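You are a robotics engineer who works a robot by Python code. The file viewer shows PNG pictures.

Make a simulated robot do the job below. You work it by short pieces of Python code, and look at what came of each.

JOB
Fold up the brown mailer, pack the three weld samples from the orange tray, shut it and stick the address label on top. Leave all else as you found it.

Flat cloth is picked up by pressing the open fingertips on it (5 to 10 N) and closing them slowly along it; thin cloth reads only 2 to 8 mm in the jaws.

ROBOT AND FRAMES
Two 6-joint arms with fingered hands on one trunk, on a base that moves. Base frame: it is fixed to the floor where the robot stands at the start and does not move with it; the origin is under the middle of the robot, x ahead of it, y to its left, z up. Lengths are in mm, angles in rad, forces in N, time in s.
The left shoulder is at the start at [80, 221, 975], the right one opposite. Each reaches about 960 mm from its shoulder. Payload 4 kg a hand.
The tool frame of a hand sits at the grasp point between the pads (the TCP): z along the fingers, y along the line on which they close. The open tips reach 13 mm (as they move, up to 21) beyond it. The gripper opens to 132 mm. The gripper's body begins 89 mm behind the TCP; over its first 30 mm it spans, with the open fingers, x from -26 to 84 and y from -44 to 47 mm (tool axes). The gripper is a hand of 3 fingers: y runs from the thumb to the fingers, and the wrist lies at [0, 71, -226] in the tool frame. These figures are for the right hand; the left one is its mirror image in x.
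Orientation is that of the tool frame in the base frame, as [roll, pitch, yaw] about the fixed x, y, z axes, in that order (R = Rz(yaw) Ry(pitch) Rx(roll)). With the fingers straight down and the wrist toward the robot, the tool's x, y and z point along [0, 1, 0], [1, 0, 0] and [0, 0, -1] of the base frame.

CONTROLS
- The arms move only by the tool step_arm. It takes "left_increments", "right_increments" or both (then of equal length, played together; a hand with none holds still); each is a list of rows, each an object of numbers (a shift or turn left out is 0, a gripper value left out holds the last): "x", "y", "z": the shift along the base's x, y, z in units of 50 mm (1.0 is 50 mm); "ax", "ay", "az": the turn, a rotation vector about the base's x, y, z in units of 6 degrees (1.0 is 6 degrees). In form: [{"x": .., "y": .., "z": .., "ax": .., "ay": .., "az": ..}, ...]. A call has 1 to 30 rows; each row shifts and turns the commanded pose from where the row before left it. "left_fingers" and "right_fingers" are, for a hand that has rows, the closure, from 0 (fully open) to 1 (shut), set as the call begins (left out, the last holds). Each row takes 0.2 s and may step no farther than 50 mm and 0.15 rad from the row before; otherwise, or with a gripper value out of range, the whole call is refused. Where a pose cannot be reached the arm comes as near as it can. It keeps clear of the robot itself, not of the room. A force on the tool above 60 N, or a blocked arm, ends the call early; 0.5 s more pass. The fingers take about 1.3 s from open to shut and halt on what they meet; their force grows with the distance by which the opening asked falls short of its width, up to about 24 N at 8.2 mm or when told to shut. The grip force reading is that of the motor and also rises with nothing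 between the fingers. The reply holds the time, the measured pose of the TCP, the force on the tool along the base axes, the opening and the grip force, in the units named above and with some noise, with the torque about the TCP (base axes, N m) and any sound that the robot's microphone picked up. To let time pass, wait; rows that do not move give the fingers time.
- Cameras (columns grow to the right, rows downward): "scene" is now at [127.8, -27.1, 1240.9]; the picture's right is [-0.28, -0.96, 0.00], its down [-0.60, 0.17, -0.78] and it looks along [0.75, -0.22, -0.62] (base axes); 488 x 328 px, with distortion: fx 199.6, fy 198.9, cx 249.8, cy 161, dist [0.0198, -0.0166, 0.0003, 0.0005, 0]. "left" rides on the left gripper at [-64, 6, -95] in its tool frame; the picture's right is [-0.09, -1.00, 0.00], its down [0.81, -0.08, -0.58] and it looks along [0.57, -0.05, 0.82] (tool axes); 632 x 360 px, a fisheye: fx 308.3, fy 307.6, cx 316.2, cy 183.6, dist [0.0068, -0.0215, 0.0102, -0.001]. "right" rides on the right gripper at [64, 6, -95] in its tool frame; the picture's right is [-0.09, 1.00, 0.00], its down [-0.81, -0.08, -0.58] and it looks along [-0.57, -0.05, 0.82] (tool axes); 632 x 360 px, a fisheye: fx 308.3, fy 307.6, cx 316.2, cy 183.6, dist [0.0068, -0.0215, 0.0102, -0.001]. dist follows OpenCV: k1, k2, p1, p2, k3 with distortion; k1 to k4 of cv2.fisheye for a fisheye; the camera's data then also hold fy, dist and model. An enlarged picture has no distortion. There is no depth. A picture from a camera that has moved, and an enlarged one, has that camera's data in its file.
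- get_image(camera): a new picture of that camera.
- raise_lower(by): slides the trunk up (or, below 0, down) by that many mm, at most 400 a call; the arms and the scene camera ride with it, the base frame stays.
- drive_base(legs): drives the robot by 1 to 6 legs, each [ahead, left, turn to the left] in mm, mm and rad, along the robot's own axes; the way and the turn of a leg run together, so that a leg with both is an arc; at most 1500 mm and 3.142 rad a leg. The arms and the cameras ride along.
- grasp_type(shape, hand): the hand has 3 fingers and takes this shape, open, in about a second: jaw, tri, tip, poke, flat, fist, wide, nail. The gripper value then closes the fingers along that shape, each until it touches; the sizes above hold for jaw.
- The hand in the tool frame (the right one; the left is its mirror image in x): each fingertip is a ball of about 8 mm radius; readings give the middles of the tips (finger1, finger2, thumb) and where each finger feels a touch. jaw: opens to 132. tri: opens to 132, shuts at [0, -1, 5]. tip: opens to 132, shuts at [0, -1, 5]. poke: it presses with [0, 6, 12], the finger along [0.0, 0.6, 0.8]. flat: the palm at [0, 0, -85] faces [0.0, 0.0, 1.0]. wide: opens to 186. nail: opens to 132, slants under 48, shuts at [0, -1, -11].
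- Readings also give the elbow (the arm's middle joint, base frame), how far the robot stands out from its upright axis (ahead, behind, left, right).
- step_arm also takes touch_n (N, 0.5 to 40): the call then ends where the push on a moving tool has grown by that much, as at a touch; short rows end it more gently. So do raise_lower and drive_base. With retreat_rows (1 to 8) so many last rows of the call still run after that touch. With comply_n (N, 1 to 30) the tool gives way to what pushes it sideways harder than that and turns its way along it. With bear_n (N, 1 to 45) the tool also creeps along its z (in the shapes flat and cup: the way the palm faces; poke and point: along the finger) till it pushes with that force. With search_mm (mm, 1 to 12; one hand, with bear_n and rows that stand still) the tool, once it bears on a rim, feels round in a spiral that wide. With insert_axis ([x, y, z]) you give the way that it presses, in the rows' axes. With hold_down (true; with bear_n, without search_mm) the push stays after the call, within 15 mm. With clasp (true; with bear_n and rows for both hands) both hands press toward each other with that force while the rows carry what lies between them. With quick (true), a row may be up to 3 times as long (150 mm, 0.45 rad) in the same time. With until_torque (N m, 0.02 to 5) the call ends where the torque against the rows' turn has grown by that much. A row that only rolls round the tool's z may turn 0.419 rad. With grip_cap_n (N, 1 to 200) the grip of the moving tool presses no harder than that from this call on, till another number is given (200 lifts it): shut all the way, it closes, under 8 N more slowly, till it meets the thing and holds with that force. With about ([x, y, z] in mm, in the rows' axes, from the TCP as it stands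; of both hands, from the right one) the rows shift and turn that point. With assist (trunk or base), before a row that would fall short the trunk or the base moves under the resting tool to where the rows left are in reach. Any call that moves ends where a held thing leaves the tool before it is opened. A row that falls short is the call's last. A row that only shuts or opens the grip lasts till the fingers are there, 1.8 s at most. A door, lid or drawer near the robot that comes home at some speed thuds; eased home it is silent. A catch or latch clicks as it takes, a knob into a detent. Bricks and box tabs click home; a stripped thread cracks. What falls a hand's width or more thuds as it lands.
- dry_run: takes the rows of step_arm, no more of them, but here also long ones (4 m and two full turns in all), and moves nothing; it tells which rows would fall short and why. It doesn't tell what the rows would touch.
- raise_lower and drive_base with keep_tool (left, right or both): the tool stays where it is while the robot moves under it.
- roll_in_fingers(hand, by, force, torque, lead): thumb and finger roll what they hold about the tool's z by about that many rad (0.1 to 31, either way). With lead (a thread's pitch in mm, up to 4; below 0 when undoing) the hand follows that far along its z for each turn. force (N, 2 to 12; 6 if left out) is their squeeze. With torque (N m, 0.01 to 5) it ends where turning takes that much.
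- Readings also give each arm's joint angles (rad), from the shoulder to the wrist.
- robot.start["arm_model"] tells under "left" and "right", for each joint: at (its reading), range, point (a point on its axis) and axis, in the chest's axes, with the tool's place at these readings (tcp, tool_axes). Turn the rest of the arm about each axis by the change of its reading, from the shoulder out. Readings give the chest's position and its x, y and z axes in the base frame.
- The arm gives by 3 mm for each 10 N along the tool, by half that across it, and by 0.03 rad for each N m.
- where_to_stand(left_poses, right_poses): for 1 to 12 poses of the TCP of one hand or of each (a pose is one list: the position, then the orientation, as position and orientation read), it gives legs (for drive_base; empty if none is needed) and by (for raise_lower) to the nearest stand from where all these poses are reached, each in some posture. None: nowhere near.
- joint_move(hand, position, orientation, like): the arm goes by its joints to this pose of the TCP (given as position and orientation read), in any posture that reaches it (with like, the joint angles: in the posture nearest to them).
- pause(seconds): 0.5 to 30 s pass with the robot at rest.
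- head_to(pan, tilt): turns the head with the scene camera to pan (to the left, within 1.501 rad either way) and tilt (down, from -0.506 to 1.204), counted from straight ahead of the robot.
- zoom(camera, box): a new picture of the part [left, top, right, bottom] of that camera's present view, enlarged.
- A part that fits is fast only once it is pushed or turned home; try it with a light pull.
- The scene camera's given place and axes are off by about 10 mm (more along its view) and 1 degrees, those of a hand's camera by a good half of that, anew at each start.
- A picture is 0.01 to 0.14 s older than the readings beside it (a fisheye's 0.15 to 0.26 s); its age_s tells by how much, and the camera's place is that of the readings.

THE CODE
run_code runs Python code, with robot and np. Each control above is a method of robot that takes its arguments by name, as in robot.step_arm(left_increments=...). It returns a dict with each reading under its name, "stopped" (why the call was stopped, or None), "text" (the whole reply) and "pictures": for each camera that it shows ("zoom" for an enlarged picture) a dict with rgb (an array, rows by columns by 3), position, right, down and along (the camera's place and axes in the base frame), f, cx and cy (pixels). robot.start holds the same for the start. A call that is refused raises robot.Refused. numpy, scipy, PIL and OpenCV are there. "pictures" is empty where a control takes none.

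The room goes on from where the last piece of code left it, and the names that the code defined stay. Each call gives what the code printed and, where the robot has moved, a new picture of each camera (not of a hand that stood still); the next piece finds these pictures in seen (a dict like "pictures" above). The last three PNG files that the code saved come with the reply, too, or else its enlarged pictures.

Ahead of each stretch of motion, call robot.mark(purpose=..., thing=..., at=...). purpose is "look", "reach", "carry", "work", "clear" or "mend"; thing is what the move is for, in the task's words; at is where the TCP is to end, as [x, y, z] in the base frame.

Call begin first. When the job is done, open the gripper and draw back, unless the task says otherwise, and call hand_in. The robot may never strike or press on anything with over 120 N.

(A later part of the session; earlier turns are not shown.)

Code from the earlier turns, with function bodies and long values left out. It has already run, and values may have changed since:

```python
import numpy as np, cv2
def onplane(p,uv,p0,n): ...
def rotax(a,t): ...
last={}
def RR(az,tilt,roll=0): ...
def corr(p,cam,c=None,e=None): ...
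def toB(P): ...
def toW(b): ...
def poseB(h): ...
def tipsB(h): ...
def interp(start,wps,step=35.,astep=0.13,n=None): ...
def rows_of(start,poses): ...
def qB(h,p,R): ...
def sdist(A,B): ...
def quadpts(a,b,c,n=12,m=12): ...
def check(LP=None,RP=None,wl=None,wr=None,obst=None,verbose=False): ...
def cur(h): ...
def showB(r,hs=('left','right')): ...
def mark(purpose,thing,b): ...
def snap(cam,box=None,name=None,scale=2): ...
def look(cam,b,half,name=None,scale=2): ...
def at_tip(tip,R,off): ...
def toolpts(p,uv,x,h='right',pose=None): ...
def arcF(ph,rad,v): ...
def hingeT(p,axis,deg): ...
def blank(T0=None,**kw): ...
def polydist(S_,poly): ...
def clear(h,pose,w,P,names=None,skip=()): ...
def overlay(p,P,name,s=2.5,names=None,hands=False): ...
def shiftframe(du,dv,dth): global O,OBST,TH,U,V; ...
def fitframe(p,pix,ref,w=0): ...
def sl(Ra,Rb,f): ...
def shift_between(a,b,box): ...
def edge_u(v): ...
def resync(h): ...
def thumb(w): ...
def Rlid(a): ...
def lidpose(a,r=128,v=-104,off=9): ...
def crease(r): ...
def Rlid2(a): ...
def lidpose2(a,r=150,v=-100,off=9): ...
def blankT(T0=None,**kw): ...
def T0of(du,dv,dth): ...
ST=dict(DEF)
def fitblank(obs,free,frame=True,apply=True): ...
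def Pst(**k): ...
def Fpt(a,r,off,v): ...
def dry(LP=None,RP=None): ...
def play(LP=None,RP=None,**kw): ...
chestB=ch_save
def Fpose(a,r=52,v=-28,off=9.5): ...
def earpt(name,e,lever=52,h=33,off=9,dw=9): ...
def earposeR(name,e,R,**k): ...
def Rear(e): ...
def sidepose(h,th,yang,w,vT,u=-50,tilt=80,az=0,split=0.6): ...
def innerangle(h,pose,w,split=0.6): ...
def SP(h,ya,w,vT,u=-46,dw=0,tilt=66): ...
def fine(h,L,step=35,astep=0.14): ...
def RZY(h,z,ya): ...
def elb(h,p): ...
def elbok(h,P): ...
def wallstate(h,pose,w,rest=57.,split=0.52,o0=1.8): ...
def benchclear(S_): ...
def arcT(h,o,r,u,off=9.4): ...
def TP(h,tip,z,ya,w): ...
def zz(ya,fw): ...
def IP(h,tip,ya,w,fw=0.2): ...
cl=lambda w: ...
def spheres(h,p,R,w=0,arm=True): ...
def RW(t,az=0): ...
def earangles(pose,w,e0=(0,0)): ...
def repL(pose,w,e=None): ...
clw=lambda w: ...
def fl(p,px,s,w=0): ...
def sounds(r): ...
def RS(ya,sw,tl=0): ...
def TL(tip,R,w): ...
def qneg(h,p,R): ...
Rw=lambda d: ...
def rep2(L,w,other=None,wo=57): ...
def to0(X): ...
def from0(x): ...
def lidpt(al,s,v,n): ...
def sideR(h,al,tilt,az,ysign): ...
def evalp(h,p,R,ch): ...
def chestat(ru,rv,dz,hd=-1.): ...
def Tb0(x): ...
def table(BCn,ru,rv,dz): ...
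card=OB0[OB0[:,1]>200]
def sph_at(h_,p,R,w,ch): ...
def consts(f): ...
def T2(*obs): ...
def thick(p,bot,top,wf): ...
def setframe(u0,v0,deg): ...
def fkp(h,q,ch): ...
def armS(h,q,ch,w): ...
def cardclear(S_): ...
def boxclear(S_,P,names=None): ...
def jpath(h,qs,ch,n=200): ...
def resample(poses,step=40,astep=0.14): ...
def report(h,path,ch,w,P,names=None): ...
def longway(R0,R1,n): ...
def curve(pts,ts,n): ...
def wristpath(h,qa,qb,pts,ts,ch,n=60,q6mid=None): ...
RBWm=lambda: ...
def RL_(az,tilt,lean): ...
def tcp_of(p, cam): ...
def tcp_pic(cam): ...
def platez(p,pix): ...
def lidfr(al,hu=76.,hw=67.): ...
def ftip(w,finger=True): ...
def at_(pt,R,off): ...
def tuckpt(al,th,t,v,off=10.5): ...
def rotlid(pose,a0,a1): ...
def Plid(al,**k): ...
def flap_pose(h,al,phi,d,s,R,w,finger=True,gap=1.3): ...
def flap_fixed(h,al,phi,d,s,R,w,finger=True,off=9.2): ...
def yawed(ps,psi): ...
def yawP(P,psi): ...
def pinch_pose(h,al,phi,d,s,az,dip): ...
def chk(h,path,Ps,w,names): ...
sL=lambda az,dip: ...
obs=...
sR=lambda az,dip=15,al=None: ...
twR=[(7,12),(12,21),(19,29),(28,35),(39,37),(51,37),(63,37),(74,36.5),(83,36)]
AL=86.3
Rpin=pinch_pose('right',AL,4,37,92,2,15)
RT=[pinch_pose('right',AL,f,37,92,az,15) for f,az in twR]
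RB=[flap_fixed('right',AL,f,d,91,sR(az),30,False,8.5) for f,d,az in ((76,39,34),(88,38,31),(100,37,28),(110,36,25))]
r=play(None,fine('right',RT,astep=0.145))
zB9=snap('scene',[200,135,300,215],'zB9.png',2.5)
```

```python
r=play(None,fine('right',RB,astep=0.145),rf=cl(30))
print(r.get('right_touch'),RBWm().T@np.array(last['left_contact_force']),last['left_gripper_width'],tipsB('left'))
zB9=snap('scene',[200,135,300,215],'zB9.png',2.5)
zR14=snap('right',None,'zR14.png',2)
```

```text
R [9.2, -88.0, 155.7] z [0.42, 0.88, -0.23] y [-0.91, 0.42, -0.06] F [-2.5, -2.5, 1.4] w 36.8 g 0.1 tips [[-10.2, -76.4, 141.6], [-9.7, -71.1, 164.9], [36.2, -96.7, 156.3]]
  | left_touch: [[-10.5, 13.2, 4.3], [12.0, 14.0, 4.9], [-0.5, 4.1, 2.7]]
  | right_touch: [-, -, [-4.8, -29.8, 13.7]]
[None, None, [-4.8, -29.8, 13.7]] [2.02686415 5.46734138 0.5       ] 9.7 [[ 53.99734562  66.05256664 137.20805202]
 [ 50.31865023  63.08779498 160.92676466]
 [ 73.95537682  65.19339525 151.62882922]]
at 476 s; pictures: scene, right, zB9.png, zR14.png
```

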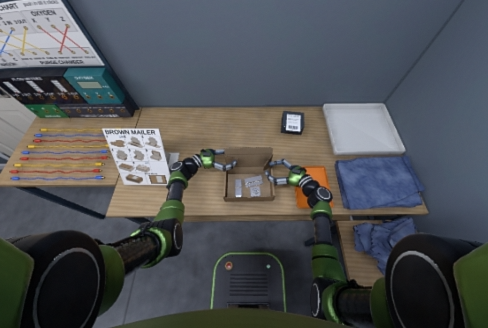

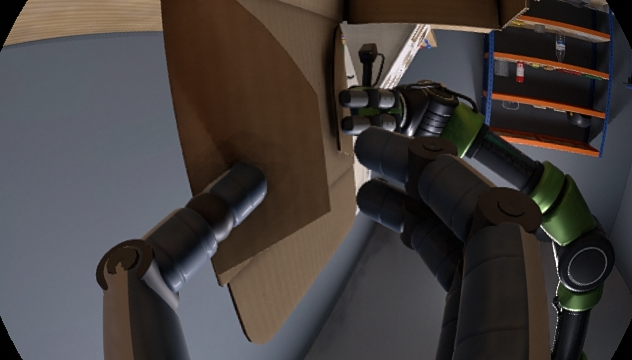

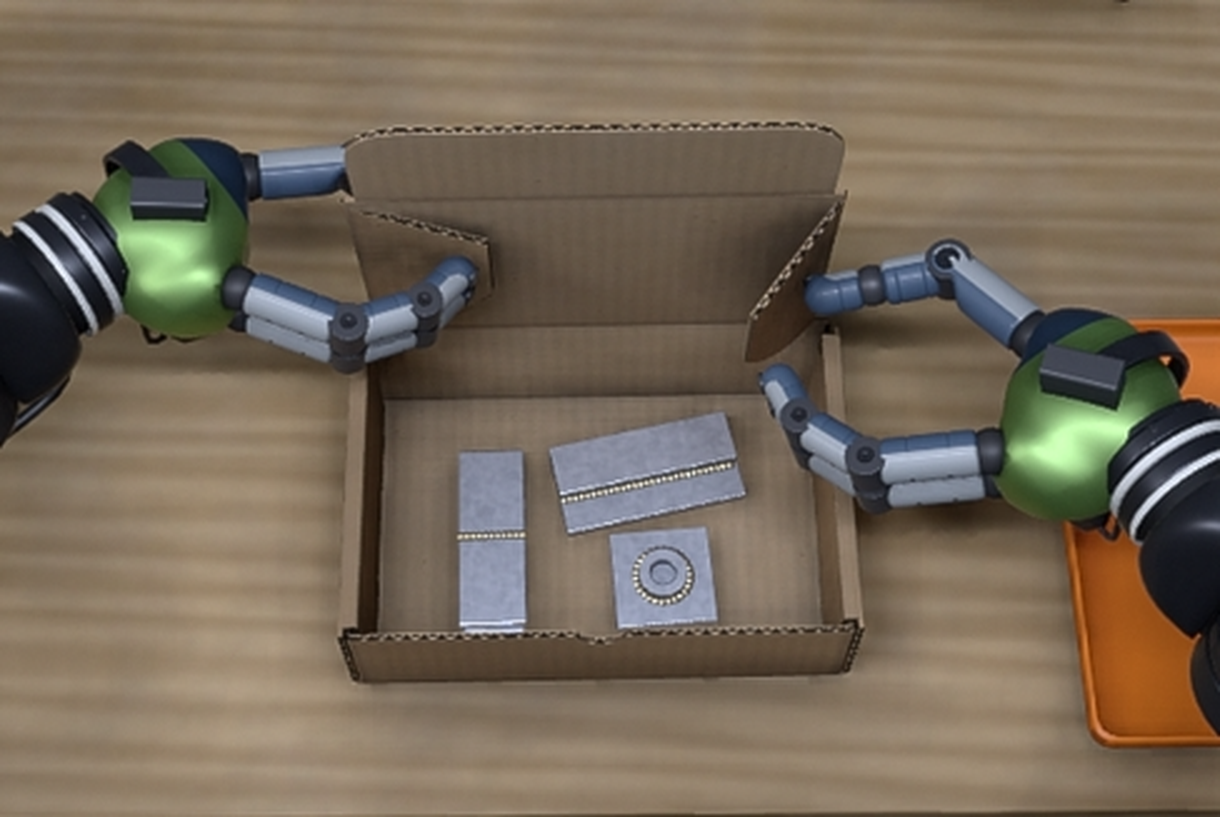

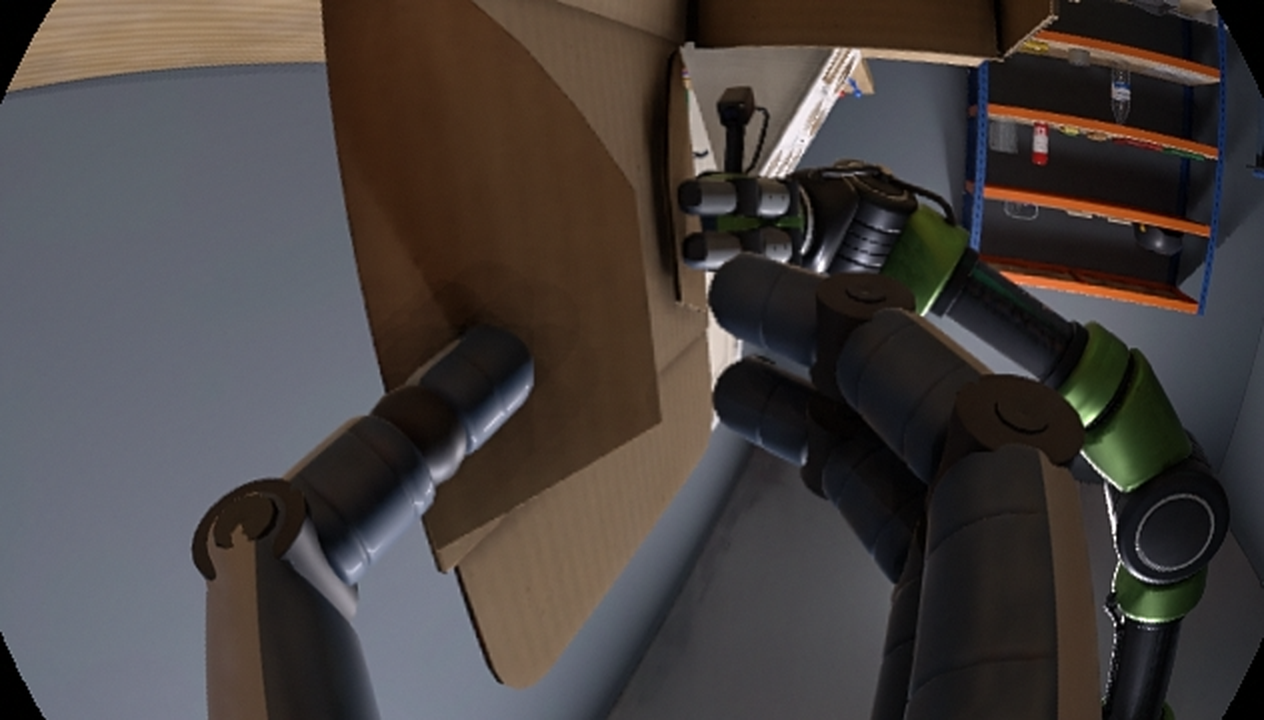

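```python
ST.update(dL=170,dR=115)
obs=[(zB9,2.5,[('lid',(288,104),(344,200)),('lid',(288,-104),(845,192)),('dL',(259,163.5),(488,241)),('dR',(259,-163.5),(750,318)),('dR',(205,-163.5),(746,359)),('F',(-142,-112),(854,623)),('base',(-75,-115),(848,669)),('F',(-142,112),(347,632)),('base',(-75,115),(355,680)),('base',(73.5,-107),(806,395)),('base',(73.5,107),(384,398))]),
     (zR14,2,[('dR',(259,-163.5),(661,422)),('dR',(205,-163.5),(633,187)),('lid',(288,-104),(446,573)),('dL',(259,163.5),(679,301))])]
fitblank(obs,['lid','dL','dR'],apply=True); cardB=Tb0(card); ch=chestB()
print(tipsB('left'),tipsB('right'),cur('left')[0],poseB('left')[0],cur('right')[0],poseB('right')[0],180-ST['B']-ST['lid'])
```

```text
frame [-5.5  5.1 -1.6] {'lid': 6.4, 'dL': 172.4, 'dR': 131.0} resid mm [1.5, 1.4, 1.5, 1.3, 2.0, 0.5, 2.0, 2.3, 2.6, 3.1, 1.5, 2.5, 2.9, 2.5, 0.5]
[[ 57.7980258   62.63813035 137.20805202]
 [ 54.20349536  59.57185873 160.92676466]
 [ 77.77226016  62.33622528 151.62882922]] [[  -2.41176159  -81.53460516  141.63806808]
 [  -2.08307458  -76.19470465  164.94037327]
 [  44.51454293 -100.54022051  156.28486055]] [ 76.023123    62.28920738 152.15754183] [ 75.31340946  65.53053698 150.72305551] [ 18.40270461 -97.43454761 154.9173464 ] [ 17.32600652 -92.63972287 155.72305551] 85.09216970780177
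at 476 s; pictures: none, as the robot has not moved
```

```python
AL=86.; A1=52.
Lh=cur('left'); Rh=cur('right'); thR=Rh[0]+Rh[1]@ftip(30,False)
als=[83,79,74,69,64,59,55,A1]
LP=[rotlid(Lh,AL,a) for a in als]
RP=[]
for i,a in enumerate(als):
    f=(i+1)/len(als); pt=rotlid((thR,np.eye(3)),AL,a)[0]+np.array([0,-5*min(1,(i+1)/2),0])
    Rr=rotax([0,1,0],np.radians((a-AL)*0.35))@Rw(8*f)@Rh[1]
    RP.append(at_(pt,Rr,ftip(30,False)))
chk('left',LP,[Plid(a) for a in als],10,['bL','iL','oL','F'])
chk('right',RP,[Plid(a,dR=108) for a in als],34,['bR','F','lid','dR'])
print(dry(LP,RP))
```

```text
0 [ 72.  62. 152.] m 0.55 [ 0.16  0.2   0.91  1.85 -1.05  2.45] card 75 {'bL': 42.9, 'iL': 47.1, 'oL': 43.1, 'F': 121.2}
1 [ 66.  62. 152.] m 0.65 [ 0.16  0.19  0.91  1.9  -1.09  2.36] card 77 {'bL': 42.7, 'iL': 47.0, 'oL': 42.9, 'F': 115.3}
2 [ 58.  62. 150.] m 0.76 [ 0.17  0.18  0.89  1.96 -1.13  2.24] card 80 {'bL': 42.4, 'iL': 46.8, 'oL': 42.7, 'F': 107.9}
3 [ 51.  62. 148.] m 0.82 [ 0.17  0.17  0.87  2.02 -1.19  2.13] card 81 {'bL': 42.1, 'iL': 46.5, 'oL': 42.4, 'F': 100.7}
4 [ 44.  62. 146.] m 0.76 [ 0.17  0.18  0.83  2.07 -1.25  2.02] card 82 {'bL': 41.7, 'iL': 43.1, 'oL': 42.0, 'F': 93.5}
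5 [ 37.  62. 143.] m 0.69 [ 0.17  0.19  0.78  2.11 -1.32  1.91] card 82 {'bL': 38.1, 'iL': 37.4, 'oL': 39.4, 'F': 86.5}
6 [ 32.  62. 140.] m 0.63 [ 0.17  0.2   0.73  2.13 -1.38  1.82] card 81 {'bL': 33.3, 'iL': 32.5, 'oL': 34.6, 'F': 81.2}
7 [ 28.  62. 138.] m 0.58 [ 0.18  0.21  0.68  2.15 -1.43  1.75] card 81 {'bL': 29.5, 'iL': 28.7, 'oL': 30.8, 'F': 76.8}
0 [  14. -100.  153.] m 0.39 [ 0.21 -0.19  1.45  1.74 -0.7   2.61] card 469 {'bR': 64.1, 'F': 78.4, 'lid': 19.7, 'dR': 3.7}
1 [   8. -103.  149.] m 0.45 [ 0.23 -0.18  1.43  1.78 -0.75  2.55] card 473 {'bR': 59.5, 'F': 72.5, 'lid': 20.0, 'dR': 6.0}
2 [   1. -104.  144.] m 0.52 [ 0.25 -0.18  1.39  1.83 -0.8   2.48] card 475 {'bR': 53.7, 'F': 64.3, 'lid': 19.9, 'dR': 5.9}
3 [  -6. -104.  139.] m 0.59 [ 0.26 -0.18  1.36  1.87 -0.85  2.41] card 476 {'bR': 47.2, 'F': 55.8, 'lid': 19.9, 'dR': 5.9}
4 [ -12. -105.  133.] m 0.66 [ 0.28 -0.17  1.32  1.9  -0.9   2.35] card 478 {'bR': 40.1, 'F': 47.2, 'lid': 19.8, 'dR': 5.3}
5 [ -18. -105.  126.] m 0.72 [ 0.29 -0.16  1.27  1.94 -0.95  2.28] card 479 {'bR': 32.5, 'F': 38.5, 'lid': 19.7, 'dR': 4.6}
6 [ -22. -105.  120.] m 0.77 [ 0.3  -0.15  1.23  1.95 -0.99  2.24] card 480 {'bR': 26.1, 'F': 31.1, 'lid': 19.7, 'dR': 4.3}
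7 [ -25. -106.  116.] m 0.80 [ 0.31 -0.14  1.2   1.96 -1.03  2.2 ] card 481 {'bR': 21.2, 'F': 25.7, 'lid': 19.6, 'dR': 4.4}
True
at 476 s; pictures: scene
```

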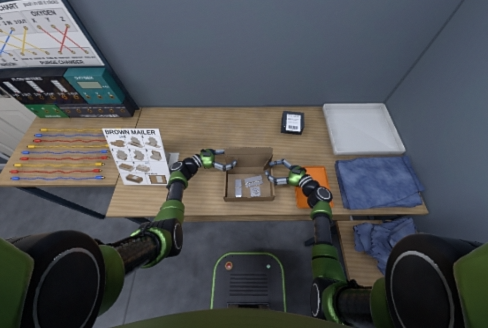

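```python
A1=46.; als=[83,79,74,68,62,56,50,A1]
LP=[rotlid(Lh,AL,a) for a in als]
RP=[]
for i,a in enumerate(als):
    f=(i+1)/len(als); pt=rotlid((thR,np.eye(3)),AL,a)[0]+np.array([0,-5*min(1,(i+1)/2),0])
    Rr=rotax([0,1,0],np.radians((a-AL)*0.2))@Rw(8*f)@Rh[1]
    RP.append(at_(pt,Rr,ftip(30,False)))
chk('left',LP[-1:],[Plid(A1)],26,['bL','iL','oL','F']); chk('right',RP[-1:],[Plid(A1,dR=108)],34,['bR','F','lid','dR'])
mark('work','lid of the mailer',LP[-1][0])
r=play(LP,RP)
print(RBWm().T@np.array(last['left_ft_torque']))
zB9=snap('scene',[200,135,300,215],'zB9.png',2.5)
```

```text
0 [ 21.  62. 132.] m 0.47 [ 0.18  0.26  0.56  2.17 -1.54  1.61] card 79 {'bL': 20.0, 'iL': 19.2, 'oL': 21.2, 'F': 63.4}
0 [ -31. -106.  109.] m 0.72 [ 0.32 -0.15  1.22  1.9  -1.    2.28] card 481 {'bR': 16.5, 'F': 19.7, 'lid': 19.6, 'dR': 4.3}
L [22.5, 65.0, 133.9] z [0.08, -0.99, -0.08] y [-0.73, -0.01, -0.69] F [-1.2, 3.9, 5.8] w 8.7 g 11.8 tips [[17.0, 61.8, 111.2], [-0.2, 58.5, 128.4], [25.3, 61.8, 135.9]]
R [-31.6, -100.0, 109.3] z [0.29, 0.94, -0.19] y [-0.95, 0.25, -0.2] F [-1.9, -0.5, -0.5] w 29.5 g 0.1 tips [[-50.5, -91.2, 91.7], [-54.5, -86.6, 115.0], [-7.9, -102.0, 113.1]]
  | left_touch: [[-12.1, 12.7, 5.0], [11.3, 13.1, 4.4], [0.0, 4.4, 2.7]]
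  | right_touch: [-, -, [-4.5, -25.8, 15.3]]
[ 0.0288802   0.12675147 -0.02      ]
at 479 s; pictures: scene, right, left, zB9.png
```

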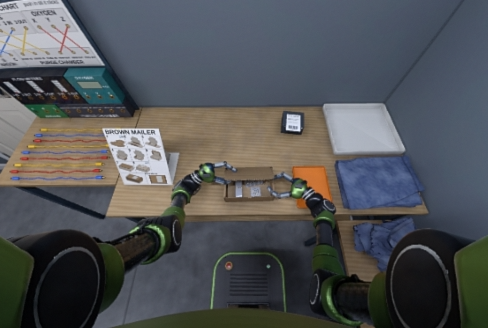

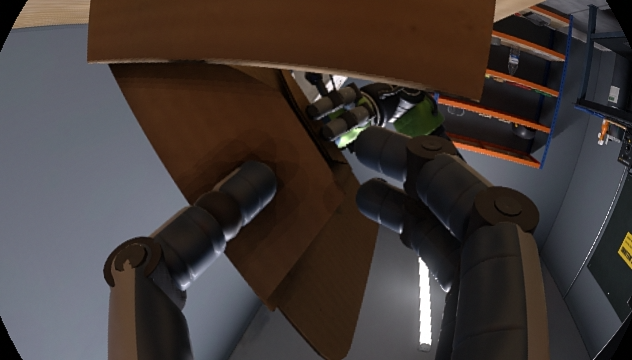

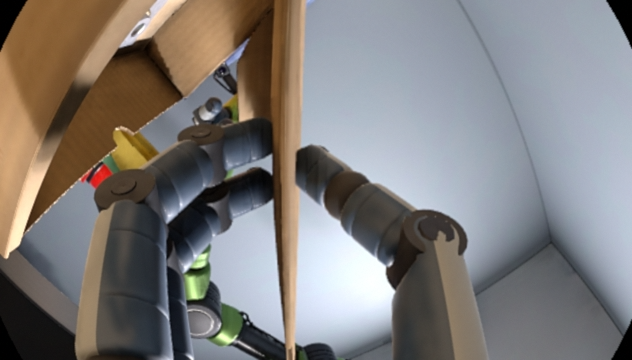

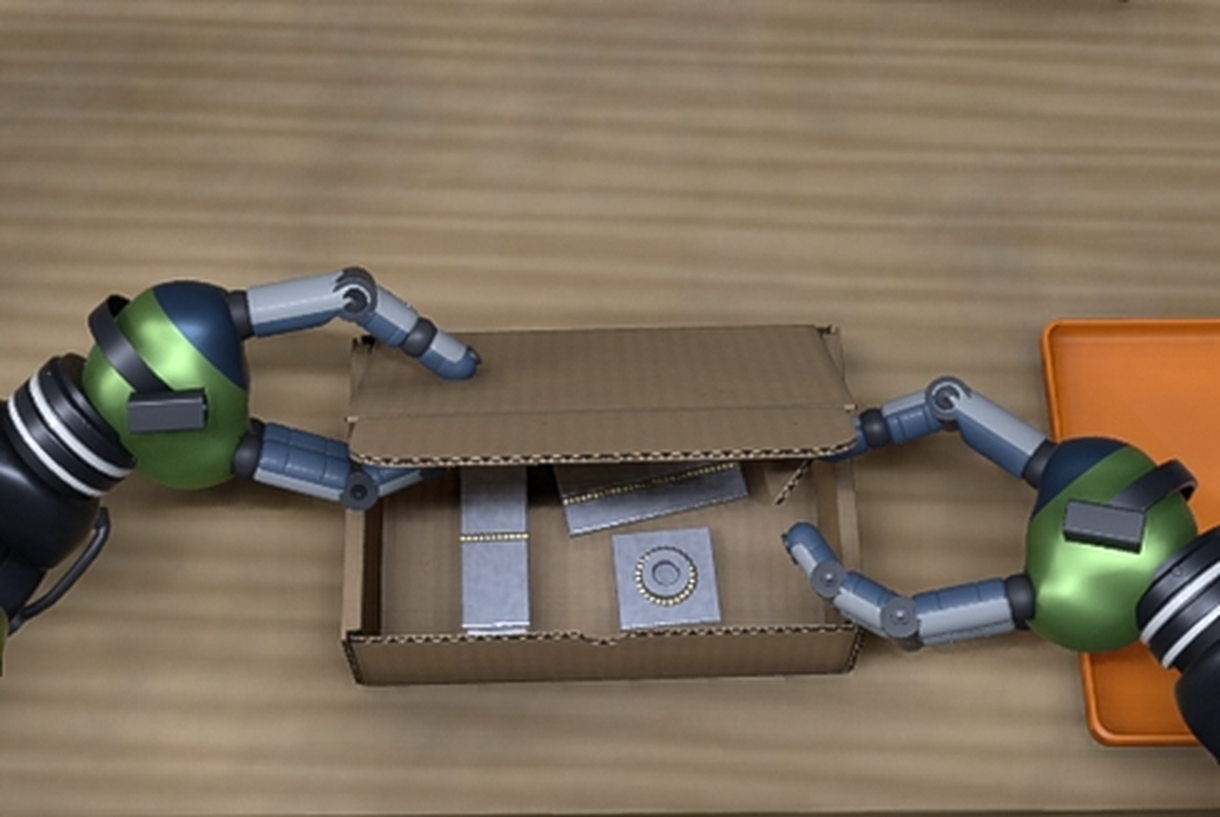

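```python
obs=[(zB9,2.5,[('lid',(288,104),(347,418)),('lid',(288,-104),(857,410)),('F',(-142,-112),(856,625)),('base',(-75,-115),(850,671)),('F',(-142,112),(349,636)),('base',(-75,115),(357,683)),('B',(143,112),(361,339)),('B',(143,-112),(830,327)),('tuck',(350,80),(398,463)),('tuck',(350,-80),(812,457))])]
ST['lid']=45
fitblank(obs,['lid','tuck'],apply=True); cardB=Tb0(card); ch=chestB(); print(tipsB('left'),180-ST['B']-ST['lid'])
H=lidfr(0)[0]; t_=tipsB('left')[2]-H; print('alpha by thumb',np.degrees(np.arctan2(t_[2],-t_[0]))-np.degrees(np.arcsin(8.5/np.hypot(t_[0],t_[2]))))
```

```text
frame [-2.2 -0.6  0.1] {'lid': 42.8, 'tuck': 0.3} resid mm [1.1, 1.8, 0.9, 2.4, 1.9, 2.3, 2.8, 1.0, 1.3, 0.5]
[[ 19.28595858  62.3955574  111.23063926]
 [  2.09634984  59.15112992 128.4056514 ]
 [ 27.63005181  62.40917159 135.87259379]] 48.6655825117369
alpha by thumb 49.12265371417515
at 479 s; pictures: none, as the robot has not moved
```

```python
A1=48.7; WT=38
def tuck_pose(al,th,t,tilt,v=0,gap=0.0,w=WT):
    R=RR(0,tilt); poly=Plid(al,tuck=th)['tuck']
    for off in np.arange(34,5,-0.25):
        ps=at_(tuckpt(al,th,t,v,off),R,ftip(w,False))
        if np.min(polydist(spheres('right',ps[0],ps[1],w,False),poly))<1.5-gap: break
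    return ps,off
plan=[(-7,52,52),(3,52,51),(15,52,50),(28,52,48),(41,52,46),(54,51,43),(67,49,40),(80,47,37),(93,45,35),(104,43,33),(113,42,33)]
TK=[]
for th,t,tilt in plan:
    ps,off=tuck_pose(A1,th,t,tilt,gap=1.5); TK.append(ps); m,q=evalp('right',*ps,ch); S_=armS('right',q,ch,WT)
    print(th,off,ps[0].round(1),'m %.2f'%m,boxclear(S_,Plid(A1,tuck=th),['lid','F']),'L %.0f'%np.min(sdist(S_,armS('left',last['left_joint angles'],ch,10))))
p0,R0=cur('right')
out1=(p0+[-3,-25,4],R0); out2=(p0+[-8,-52,18],R0)
m,qa=evalp('right',*out2,ch); pre=(TK[0][0]+[0,-6,12],TK[0][1]); m,qb=evalp('right',*pre,ch); print(qa,qb,m)
for q6m in (0,-0.3):
    pp=wristpath('right',qa,qb,[out2[0],[-65,-185,150],[-75,-150,205],[-45,-70,248],pre[0]],[0,0.25,0.55,0.82,1],ch,q6mid=q6m)
    RPt=[out1,out2]+resample(pp,astep=0.146); print(len(RPt))
report('right',RPt,ch,WT,Plid(A1,dR=90),['lid','tuck','dR','bR','F'])
print(dry(None,RPt[:28]))
```

```text
-7 14.5 [-22.8   0.  251.5] m 0.17 {'lid': 47.3, 'F': 158.5} L 101
3 11.5 [-33.1   0.  245.3] m 0.16 {'lid': 46.2, 'F': 150.6} L 101
15 8.0 [-43.4   0.  235.3] m 0.17 {'lid': 45.1, 'F': 139.4} L 100
28 6.0 [-50.3   0.  223.3] m 0.17 {'lid': 44.4, 'F': 127.2} L 98
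41 6.0 [-53.7   0.  211.6] m 0.16 {'lid': 43.9, 'F': 115.9} L 93
54 6.0 [-53.2   0.  199.1] m 0.14 {'lid': 31.6, 'F': 104.2} L 82
67 6.0 [-49.1   0.  187.2] m 0.12 {'lid': 17.7, 'F': 93.4} L 70
80 6.25 [-43.    0.  176.7] m 0.10 {'lid': 5.3, 'F': 84.5} L 59
93 9.75 [-38.    0.  170.7] m 0.08 {'lid': 0.7, 'F': 79.9} L 53
104 24.25 [-42.7   0.  172.8] m 0.04 {'lid': -0.2, 'F': 81.9} L 55
113 34.0 [-47.1   0.  171.3] m 0.04 {'lid': -1.2, 'F': 79.9} L 56
[ 0.49601662 -0.13982205  0.          1.26968182  1.76015383 -1.1389498
  2.39360532] [-0.69760034 -0.09118157  0.          2.1329386  -0.13567452 -1.87590159
  0.61468064] 0.13122840805358926
29
29
0 [ -32. -130.  113.] z [ 0.3   0.93 -0.19] m 0.68 [ 0.4  -0.14  1.22  1.84 -1.07  2.32] dR 9.6 card 506 low 45
1 [ -37. -157.  127.] z [ 0.3   0.93 -0.19] m 0.61 [ 0.5  -0.14  1.27  1.76 -1.14  2.39] dR 37.6 card 535 low 59
2 [ -42. -164.  129.] z [ 0.26  0.93 -0.27] m 0.67 [ 0.52 -0.14  1.31  1.7  -1.2   2.33] dR 46.9 card 544 low 72
3 [ -46. -170.  131.] z [ 0.23  0.91 -0.36] m 0.73 [ 0.54 -0.14  1.37  1.64 -1.26  2.27] dR 55.5 card 552 low 86
4 [ -51. -175.  134.] z [ 0.19  0.88 -0.44] m 0.69 [ 0.54 -0.14  1.42  1.57 -1.32  2.22] dR 59.1 card 556 low 101
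5 [ -55. -178.  137.] z [ 0.16  0.84 -0.52] m 0.64 [ 0.54 -0.14  1.48  1.51 -1.37  2.16] dR 60.2 card 559 low 106
6 [ -58. -181.  140.] z [ 0.13  0.79 -0.6 ] m 0.59 [ 0.53 -0.14  1.53  1.46 -1.42  2.11] dR 60.8 card 560 low 109
7 [ -61. -183.  143.] z [ 0.1   0.74 -0.67] m 0.54 [ 0.51 -0.14  1.59  1.4  -1.47  2.05] dR 61.1 card 560 low 113
8 [ -63. -185.  147.] z [ 0.08  0.67 -0.73] m 0.50 [ 0.49 -0.14  1.65  1.34 -1.51  2.  ] dR 61.0 card 560 low 117
9 [ -65. -185.  151.] z [ 0.07  0.61 -0.79] m 0.45 [ 0.46 -0.14  1.7   1.28 -1.55  1.94] dR 60.5 card 559 low 122
10 [ -67. -184.  155.] z [ 0.06  0.53 -0.84] m 0.41 [ 0.43 -0.15  1.75  1.22 -1.59  1.89] dR 59.7 card 557 low 128
11 [ -68. -182.  160.] z [ 0.06  0.46 -0.89] m 0.38 [ 0.39 -0.15  1.81  1.16 -1.63  1.83] tuck 57.2 card 555 low 135
12 [ -70. -180.  166.] z [ 0.07  0.38 -0.92] m 0.34 [ 0.34 -0.16  1.86  1.1  -1.67  1.77] tuck 49.9 card 552 low 143
13 [ -71. -176.  172.] z [ 0.09  0.31 -0.95] m 0.30 [ 0.29 -0.16  1.92  1.04 -1.7   1.72] tuck 43.5 card 549 low 151
14 [ -72. -172.  179.] z [ 0.11  0.24 -0.97] m 0.27 [ 0.24 -0.17  1.97  0.97 -1.74  1.66] tuck 38.7 card 546 low 159
15 [ -74. -167.  186.] z [ 0.14  0.17 -0.98] m 0.24 [ 0.18 -0.18  2.02  0.91 -1.77  1.6 ] tuck 35.5 card 542 low 167
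16 [ -74. -161.  193.] z [ 0.18  0.11 -0.98] m 0.21 [ 0.12 -0.19  2.07  0.84 -1.8   1.53] tuck 32.8 card 536 low 176
17 [ -75. -155.  200.] z [ 0.23  0.05 -0.97] m 0.18 [ 0.06 -0.19  2.11  0.77 -1.82  1.47] tuck 31.3 card 532 low 185
18 [ -75. -148.  207.] z [ 0.27  0.   -0.96] m 0.16 [-0.   -0.2   2.15  0.7  -1.85  1.4 ] tuck 30.0 card 528 low 193
19 [ -73. -140.  213.] z [ 0.32 -0.04 -0.94] m 0.14 [-0.07 -0.2   2.17  0.62 -1.87  1.33] tuck 26.6 card 523 low 198
20 [ -70. -130.  220.] z [ 0.38 -0.07 -0.92] m 0.12 [-0.14 -0.2   2.2   0.55 -1.89  1.26] tuck 20.2 card 507 low 203
21 [ -65. -117.  227.] z [ 0.44 -0.08 -0.9 ] m 0.11 [-0.22 -0.19  2.21  0.47 -1.9   1.19] tuck 12.7 card 490 low 208
22 [ -59. -104.  234.] z [ 0.49 -0.09 -0.86] m 0.09 [-0.29 -0.18  2.22  0.39 -1.91  1.11] tuck 5.4 card 474 low 212
23 [-53. -89. 241.] z [ 0.55 -0.09 -0.83] m 0.09 [-0.37 -0.16  2.22  0.31 -1.92  1.03] tuck -0.5 card 459 low 217
24 [-46. -74. 247.] z [ 0.61 -0.09 -0.79] m 0.09 [-0.44 -0.15  2.21  0.23 -1.92  0.95] tuck -0.9 card 445 low 221
25 [-41. -58. 252.] z [ 0.66 -0.07 -0.75] m 0.09 [-0.51 -0.14  2.2   0.14 -1.92  0.87] tuck 3.1 card 433 low 224
26 [-35. -42. 256.] z [ 0.71 -0.06 -0.7 ] m 0.10 [-0.57 -0.12  2.19  0.05 -1.91  0.78] tuck 8.9 card 421 low 227
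27 [-29. -24. 260.] z [ 0.75 -0.03 -0.66] m 0.11 [-0.64 -0.11  2.16 -0.05 -1.9   0.7 ] tuck 13.7 card 409 low 230
28 [-23.  -6. 263.] z [ 0.79  0.   -0.61] m 0.13 [-0.7  -0.09  2.13 -0.14 -1.88  0.61] tuck 17.6 card 397 low 232
True
at 479 s; pictures: scene
```

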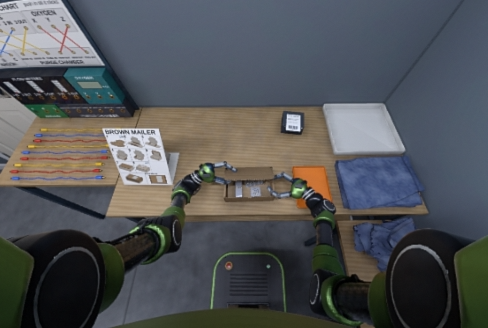

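```python
WT=40
TK=[]
for th,t,tilt in plan:
    if th<20: ps,off=tuck_pose(A1,th,t,tilt,gap=0,w=WT)
    else: off=8.; ps=at_(tuckpt(A1,th,t,0,off),RR(0,tilt),ftip(WT,False))
    TK.append(ps); m,q=evalp('right',*ps,ch); S_=armS('right',q,ch,WT); fg=ps[0]+ps[1]@ftip(WT)-lidfr(A1)[0]
    print(th,off,ps[0].round(1),'m %.2f'%m,boxclear(S_,Plid(A1,tuck=th),['lid','tuck']),'fingers s,n',round(fg@lidfr(A1)[1],1),round(fg@lidfr(A1)[2],1))
pre=(TK[0][0]+[0,-8,8],TK[0][1]); m,qb=evalp('right',*pre,ch)
pp=wristpath('right',qa,qb,[out2[0],[-62,-188,152],[-66,-170,210],[-38,-105,258],pre[0]],[0,0.25,0.55,0.82,1],ch,q6mid=-0.3)
RPt=[out1,out2]+resample(pp,astep=0.146); print(len(RPt))
report('right',RPt[14:],ch,WT,Plid(A1,dR=90),['lid','tuck','dR','bR','F'])
print(dry(None,RPt))
```

```text
-7 16.25 [-20.7   0.  253.2] m 0.16 {'lid': 47.8, 'tuck': 1.2} fingers s,n 204.1 -79.0
3 13.0 [-31.4   0.  247.2] m 0.16 {'lid': 46.6, 'tuck': 1.3} fingers s,n 206.1 -66.9
15 9.5 [-42.    0.  237.3] m 0.16 {'lid': 45.4, 'tuck': 1.2} fingers s,n 205.2 -52.5
28 8.0 [-48.9   0.  225.9] m 0.16 {'lid': 44.7, 'tuck': 1.8} fingers s,n 200.2 -39.7
41 8.0 [-52.7   0.  214.3] m 0.15 {'lid': 44.2, 'tuck': 1.8} fingers s,n 193.0 -29.1
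54 8.0 [-52.6   0.  201.7] m 0.14 {'lid': 34.5, 'tuck': 1.7} fingers s,n 181.9 -20.8
67 8.0 [-49.    0.  189.7] m 0.12 {'lid': 20.6, 'tuck': 1.5} fingers s,n 169.0 -15.3
80 8.0 [-43.1   0.  178.8] m 0.09 {'lid': 8.0, 'tuck': 1.3} fingers s,n 155.5 -12.2
93 8.0 [-35.9   0.  170. ] m 0.08 {'lid': 2.7, 'tuck': 1.1} fingers s,n 143.2 -11.5
104 8.0 [-28.5   0.  164.1] m 0.07 {'lid': 4.1, 'tuck': 0.9} fingers s,n 132.9 -12.9
113 8.0 [-22.9   0.  160.5] m 0.08 {'lid': 6.0, 'tuck': 0.8} fingers s,n 126.5 -14.7
29
0 [ -65. -181.  183.] z [ 0.13  0.22 -0.97] m 0.27 [ 0.26 -0.16  1.97  0.97 -1.73  1.65] tuck 44.8 card 553 low 163
1 [ -66. -179.  190.] z [ 0.17  0.15 -0.97] m 0.24 [ 0.21 -0.17  2.03  0.9  -1.77  1.58] tuck 42.2 card 550 low 172
2 [ -66. -176.  198.] z [ 0.21  0.09 -0.97] m 0.21 [ 0.16 -0.18  2.08  0.83 -1.8   1.52] tuck 40.7 card 547 low 181
3 [ -66. -172.  206.] z [ 0.26  0.02 -0.97] m 0.18 [ 0.1  -0.18  2.12  0.76 -1.82  1.45] tuck 39.5 card 544 low 191
4 [ -66. -168.  214.] z [ 0.31 -0.03 -0.95] m 0.16 [ 0.04 -0.19  2.16  0.68 -1.85  1.37] tuck 38.3 card 542 low 200
5 [ -63. -161.  223.] z [ 0.36 -0.07 -0.93] m 0.14 [-0.02 -0.2   2.2   0.6  -1.87  1.3 ] tuck 35.1 card 538 low 206
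6 [ -59. -153.  232.] z [ 0.42 -0.1  -0.9 ] m 0.12 [-0.09 -0.19  2.23  0.52 -1.89  1.23] tuck 29.9 card 526 low 213
7 [ -54. -143.  241.] z [ 0.48 -0.12 -0.87] m 0.11 [-0.16 -0.19  2.25  0.44 -1.9   1.15] tuck 23.5 card 511 low 220
8 [ -48. -131.  250.] z [ 0.54 -0.13 -0.83] m 0.10 [-0.23 -0.18  2.26  0.36 -1.91  1.07] tuck 17.2 card 496 low 226
9 [ -42. -117.  256.] z [ 0.59 -0.13 -0.79] m 0.09 [-0.3  -0.17  2.26  0.28 -1.91  0.99] tuck 13.4 card 481 low 230
10 [ -37. -102.  258.] z [ 0.64 -0.13 -0.76] m 0.09 [-0.38 -0.16  2.25  0.19 -1.91  0.91] tuck 12.2 card 465 low 231
11 [-33. -83. 259.] z [ 0.68 -0.11 -0.72] m 0.10 [-0.46 -0.15  2.23  0.1  -1.91  0.83] tuck 12.9 card 449 low 231
12 [-29. -60. 260.] z [ 0.72 -0.08 -0.69] m 0.11 [-0.54 -0.14  2.2   0.02 -1.9   0.76] tuck 14.0 card 431 low 230
13 [-25. -35. 261.] z [ 0.76 -0.04 -0.65] m 0.12 [-0.61 -0.12  2.17 -0.06 -1.89  0.68] tuck 14.8 card 414 low 230
14 [-21.  -8. 261.] z [ 0.79  0.   -0.61] m 0.14 [-0.69 -0.09  2.13 -0.14 -1.87  0.6 ] tuck 15.2 card 397 low 229
True
at 479 s; pictures: scene
```

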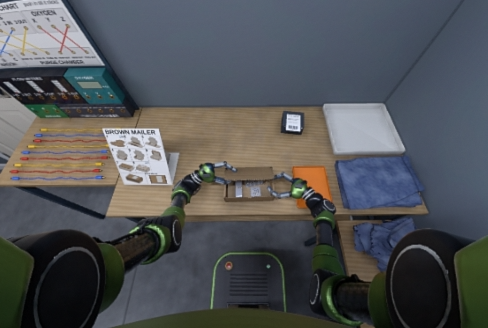

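```python
mark('reach','tuck flap of the lid',TK[0][0])
r=play(None,RPt,rf=cl(WT))
print(RBWm().T@np.array(last['left_contact_force']),tipsB('left'))
zB9=snap('scene',[200,135,300,215],'zB9.png',2.5)
zL5=snap('left',None,'zL5.png',2)
```

```text
R [-19.3, -1.3, 262.1] z [0.8, -0.0, -0.6] y [0.6, 0.01, 0.8] F [-0.2, 0.7, 0.5] w 39.0 g 0.1 tips [[2.2, 11.2, 280.0], [1.7, -13.5, 280.7], [-33.2, -1.0, 235.9]]
  | left_touch: [[-11.9, 13.9, 4.3], [11.2, 13.5, 4.2], [0.4, 3.8, 3.2]]
[-1.87084224  2.5826245   4.9       ] [[ 19.18063855  62.34897167 110.72321049]
 [  2.64483186  60.06884354 126.72533887]
 [ 26.66936343  61.99067069 134.94655914]]
at 486 s; pictures: scene, right, zB9.png, zL5.png
```

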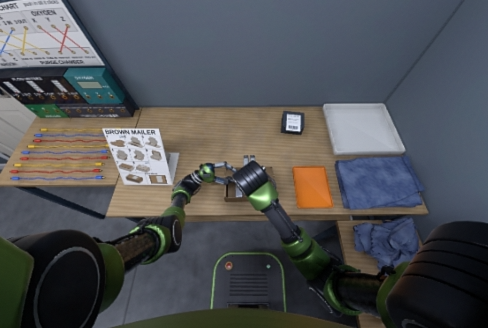

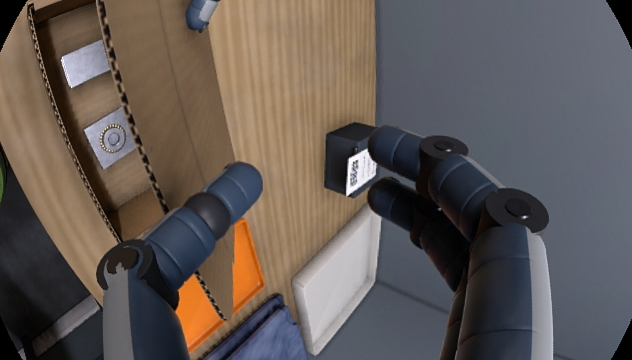

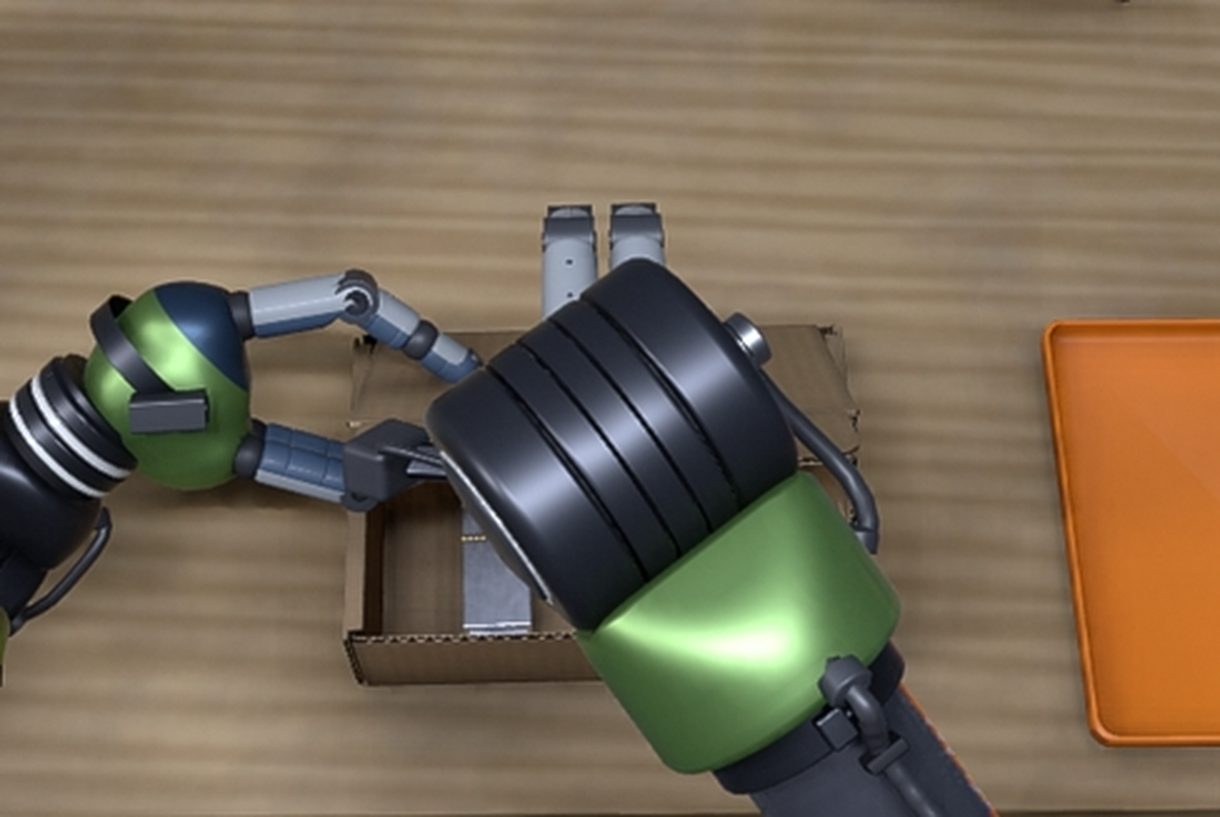

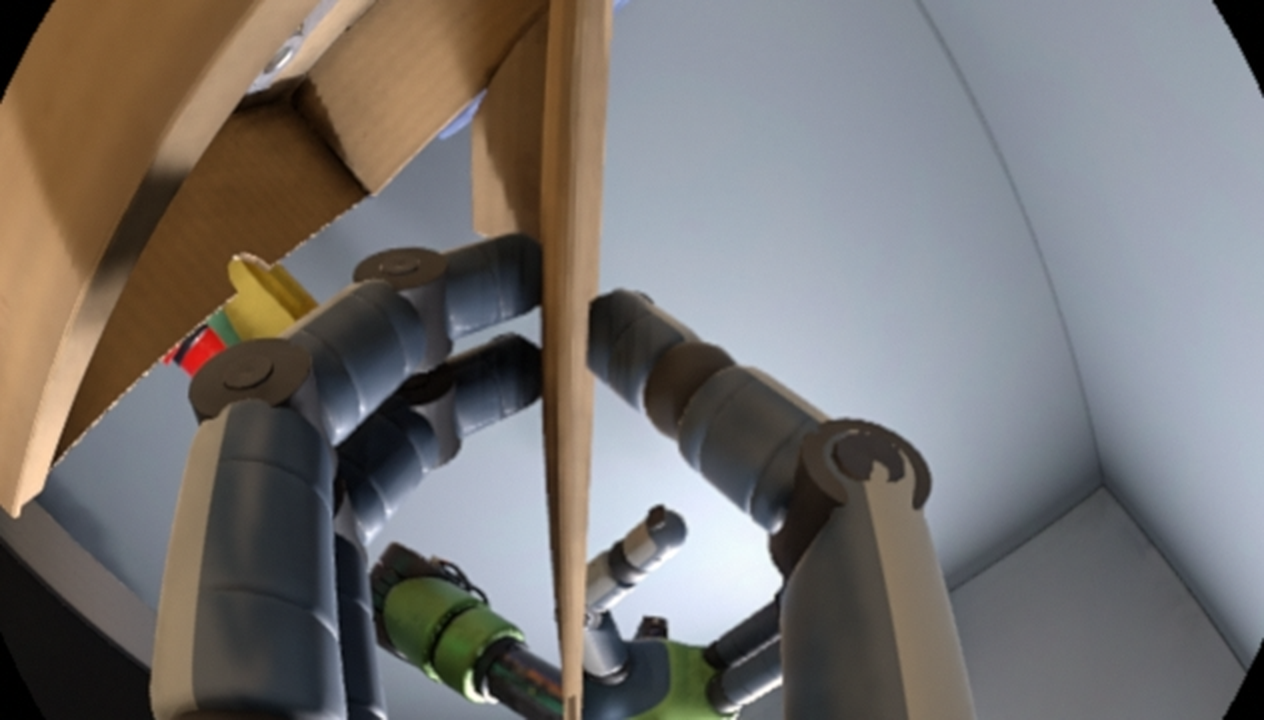

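```python
resync('right'); pr=corr(seen['right'],'right'); H,es,en=lidfr(A1)
for a in [(104,40),(127,108),(158,188),(205,288)]:
    X=toB(onplane(pr,a,toW(H),RBWm()@en)); X=X[0] if X.ndim>1 else X; print(X.round(1),round((X-H)@es,1))
mark('work','tuck flap of the lid',TK[-1][0])
r=play(None,TK[:6])
print(r.get('right_touch'),last['right_fingertips'],RBWm().T@np.array(last['left_contact_force']),RBWm().T@np.array(last['left_ft_torque']),tipsB('left'))
zB9=snap('scene',[200,135,300,215],'zB9.png',2.5)
zL5=snap('left',None,'zL5.png',2)
```

```text
[-65.3  64.5 227.9] 214.2
[-63.1  41.3 225.3] 210.7
[-61.9   9.2 223.9] 208.9
[-62.  -49.5 224.1] 209.1
R [-53.2, -1.0, 202.9] z [0.68, 0.01, -0.73] y [0.73, -0.0, 0.68] F [0.0, 1.0, 6.7] w 39.7 g 0.1 tips [[-28.9, 11.1, 217.1], [-29.4, -13.6, 217.5], [-70.8, -1.3, 182.5]]
  | left_touch: [[-10.8, 14.1, 5.7], [11.6, 17.7, 6.0], [-1.4, 6.9, 2.5]]
  | right_touch: [-, -, [0.9, -34.7, 7.7]]
[None, None, [0.9, -34.7, 7.7]] [[12.2, 27.4, 6.3], [-12.5, 27.3, 5.5], [-0.3, -26.8, 2.9]] [ 0.0998057  -1.35648031 -1.9       ] [ 0.05789822 -0.10558312 -0.05      ] [[1.81929120e+01 6.05436029e+01 1.09910414e+02]
 [8.44117483e-02 5.76340950e+01 1.24694087e+02]
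 [2.44923771e+01 6.22078827e+01 1.32128580e+02]]
at 488 s; pictures: scene, right, zB9.png, zL5.png
```

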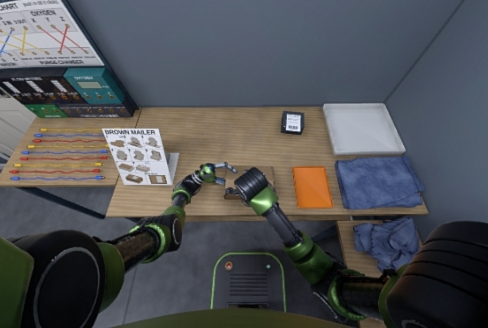

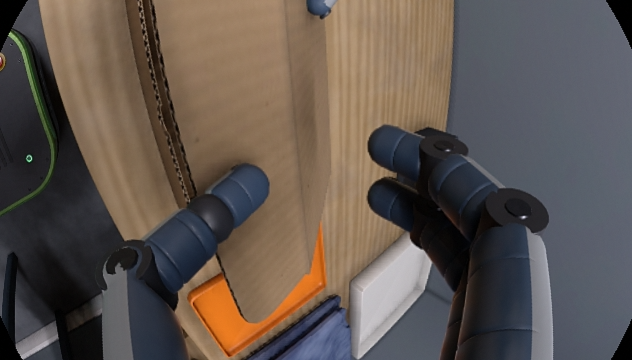

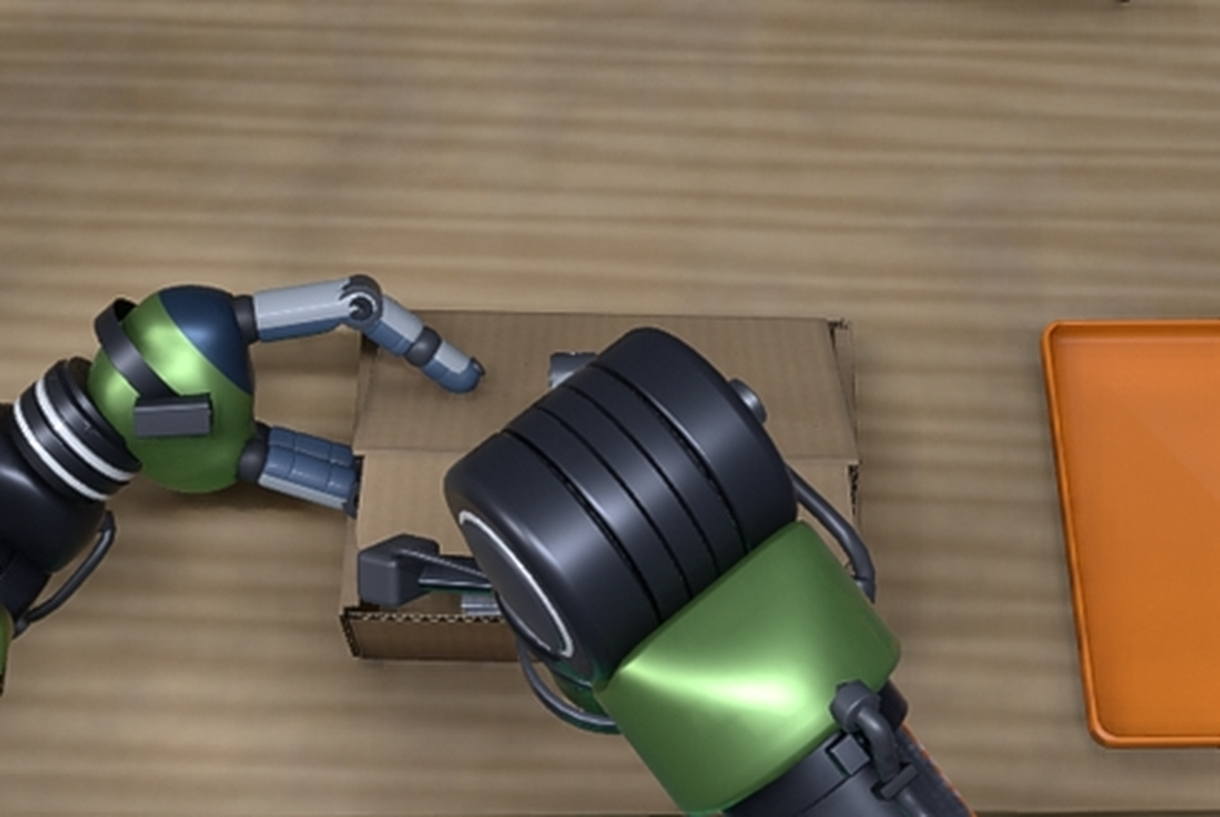

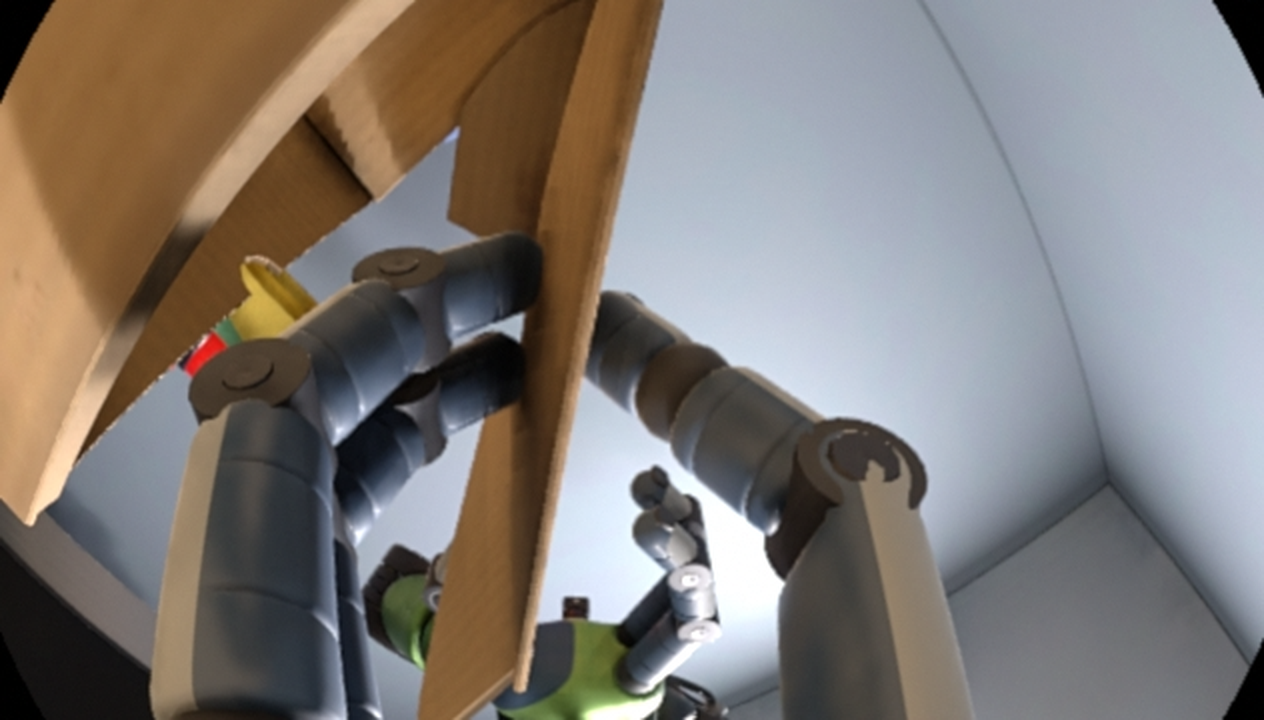

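```python
zL6=snap('left',[130,0,350,170],'zL6.png',2)
zR15=snap('right',[100,0,400,360],'zR15.png',2)
zB10=snap('scene',[255,165,285,195],'zB10.png',2.5)
print(r['text'])
```

```text
clock: 487.7
left_position: [506.5, -116.3, 985.7]
left_orientation: [-1.683, -0.794, -2.757]
left_contact_force: [0.4, -1.3, -1.9]
left_ft_torque: [0.08, -0.09, -0.05]
left_gripper_width: 9.0
left_grasp_force: 12.4
left_shape: jaw
left_fingertips: [[-11.6, 20.0, 5.2], [11.8, 22.7, 5.5], [-0.3, 0.0, 2.3]]
left_touch: [[-10.8, 14.1, 5.7], [11.6, 17.7, 6.0], [-1.4, 6.9, 2.5]]
left_joint angles: [0.183, 0.229, 0.0, 0.623, 2.161, -1.525, 1.63]
left_elbow: [172.7, -1.2, 1208.5]
right_position: [445.8, -197.4, 1056.1]
right_orientation: [2.39, -0.006, 1.799]
right_contact_force: [-0.2, 1.0, 6.7]
right_ft_torque: [0.02, 0.11, -0.01]
right_gripper_width: 39.7
right_grasp_force: 0.1
right_shape: jaw
right_fingertips: [[12.2, 27.4, 6.3], [-12.5, 27.3, 5.5], [-0.3, -26.8, 2.9]]
right_touch: [-, -, [0.9, -34.7, 7.7]]
right_joint angles: [-0.714, -0.124, 0.0, 2.047, -0.033, -1.874, 0.668]
right_elbow: [139.6, -486.1, 1189.2]
right joints allow a turn about the tool's z of: [2.094, -0.524]
trunk travel left (down, up): [-818.0, 22.0]
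robot x, y, heading: [21.8, -278.7, 0.191]
stands out: [556.0, 290.0, 347.0, 321.0]
chest position: [25.7, -276.7, 1563.7]
chest axes: [[0.9813, 0.1926, -0.0021], [-0.1926, 0.9813, -0.0005], [0.0019, 0.0009, 1.0]]
head pan, tilt: [-0.002, 1.049]
stops so far: 1
at 488 s; pictures: zL6.png, zR15.png, zB10.png
```

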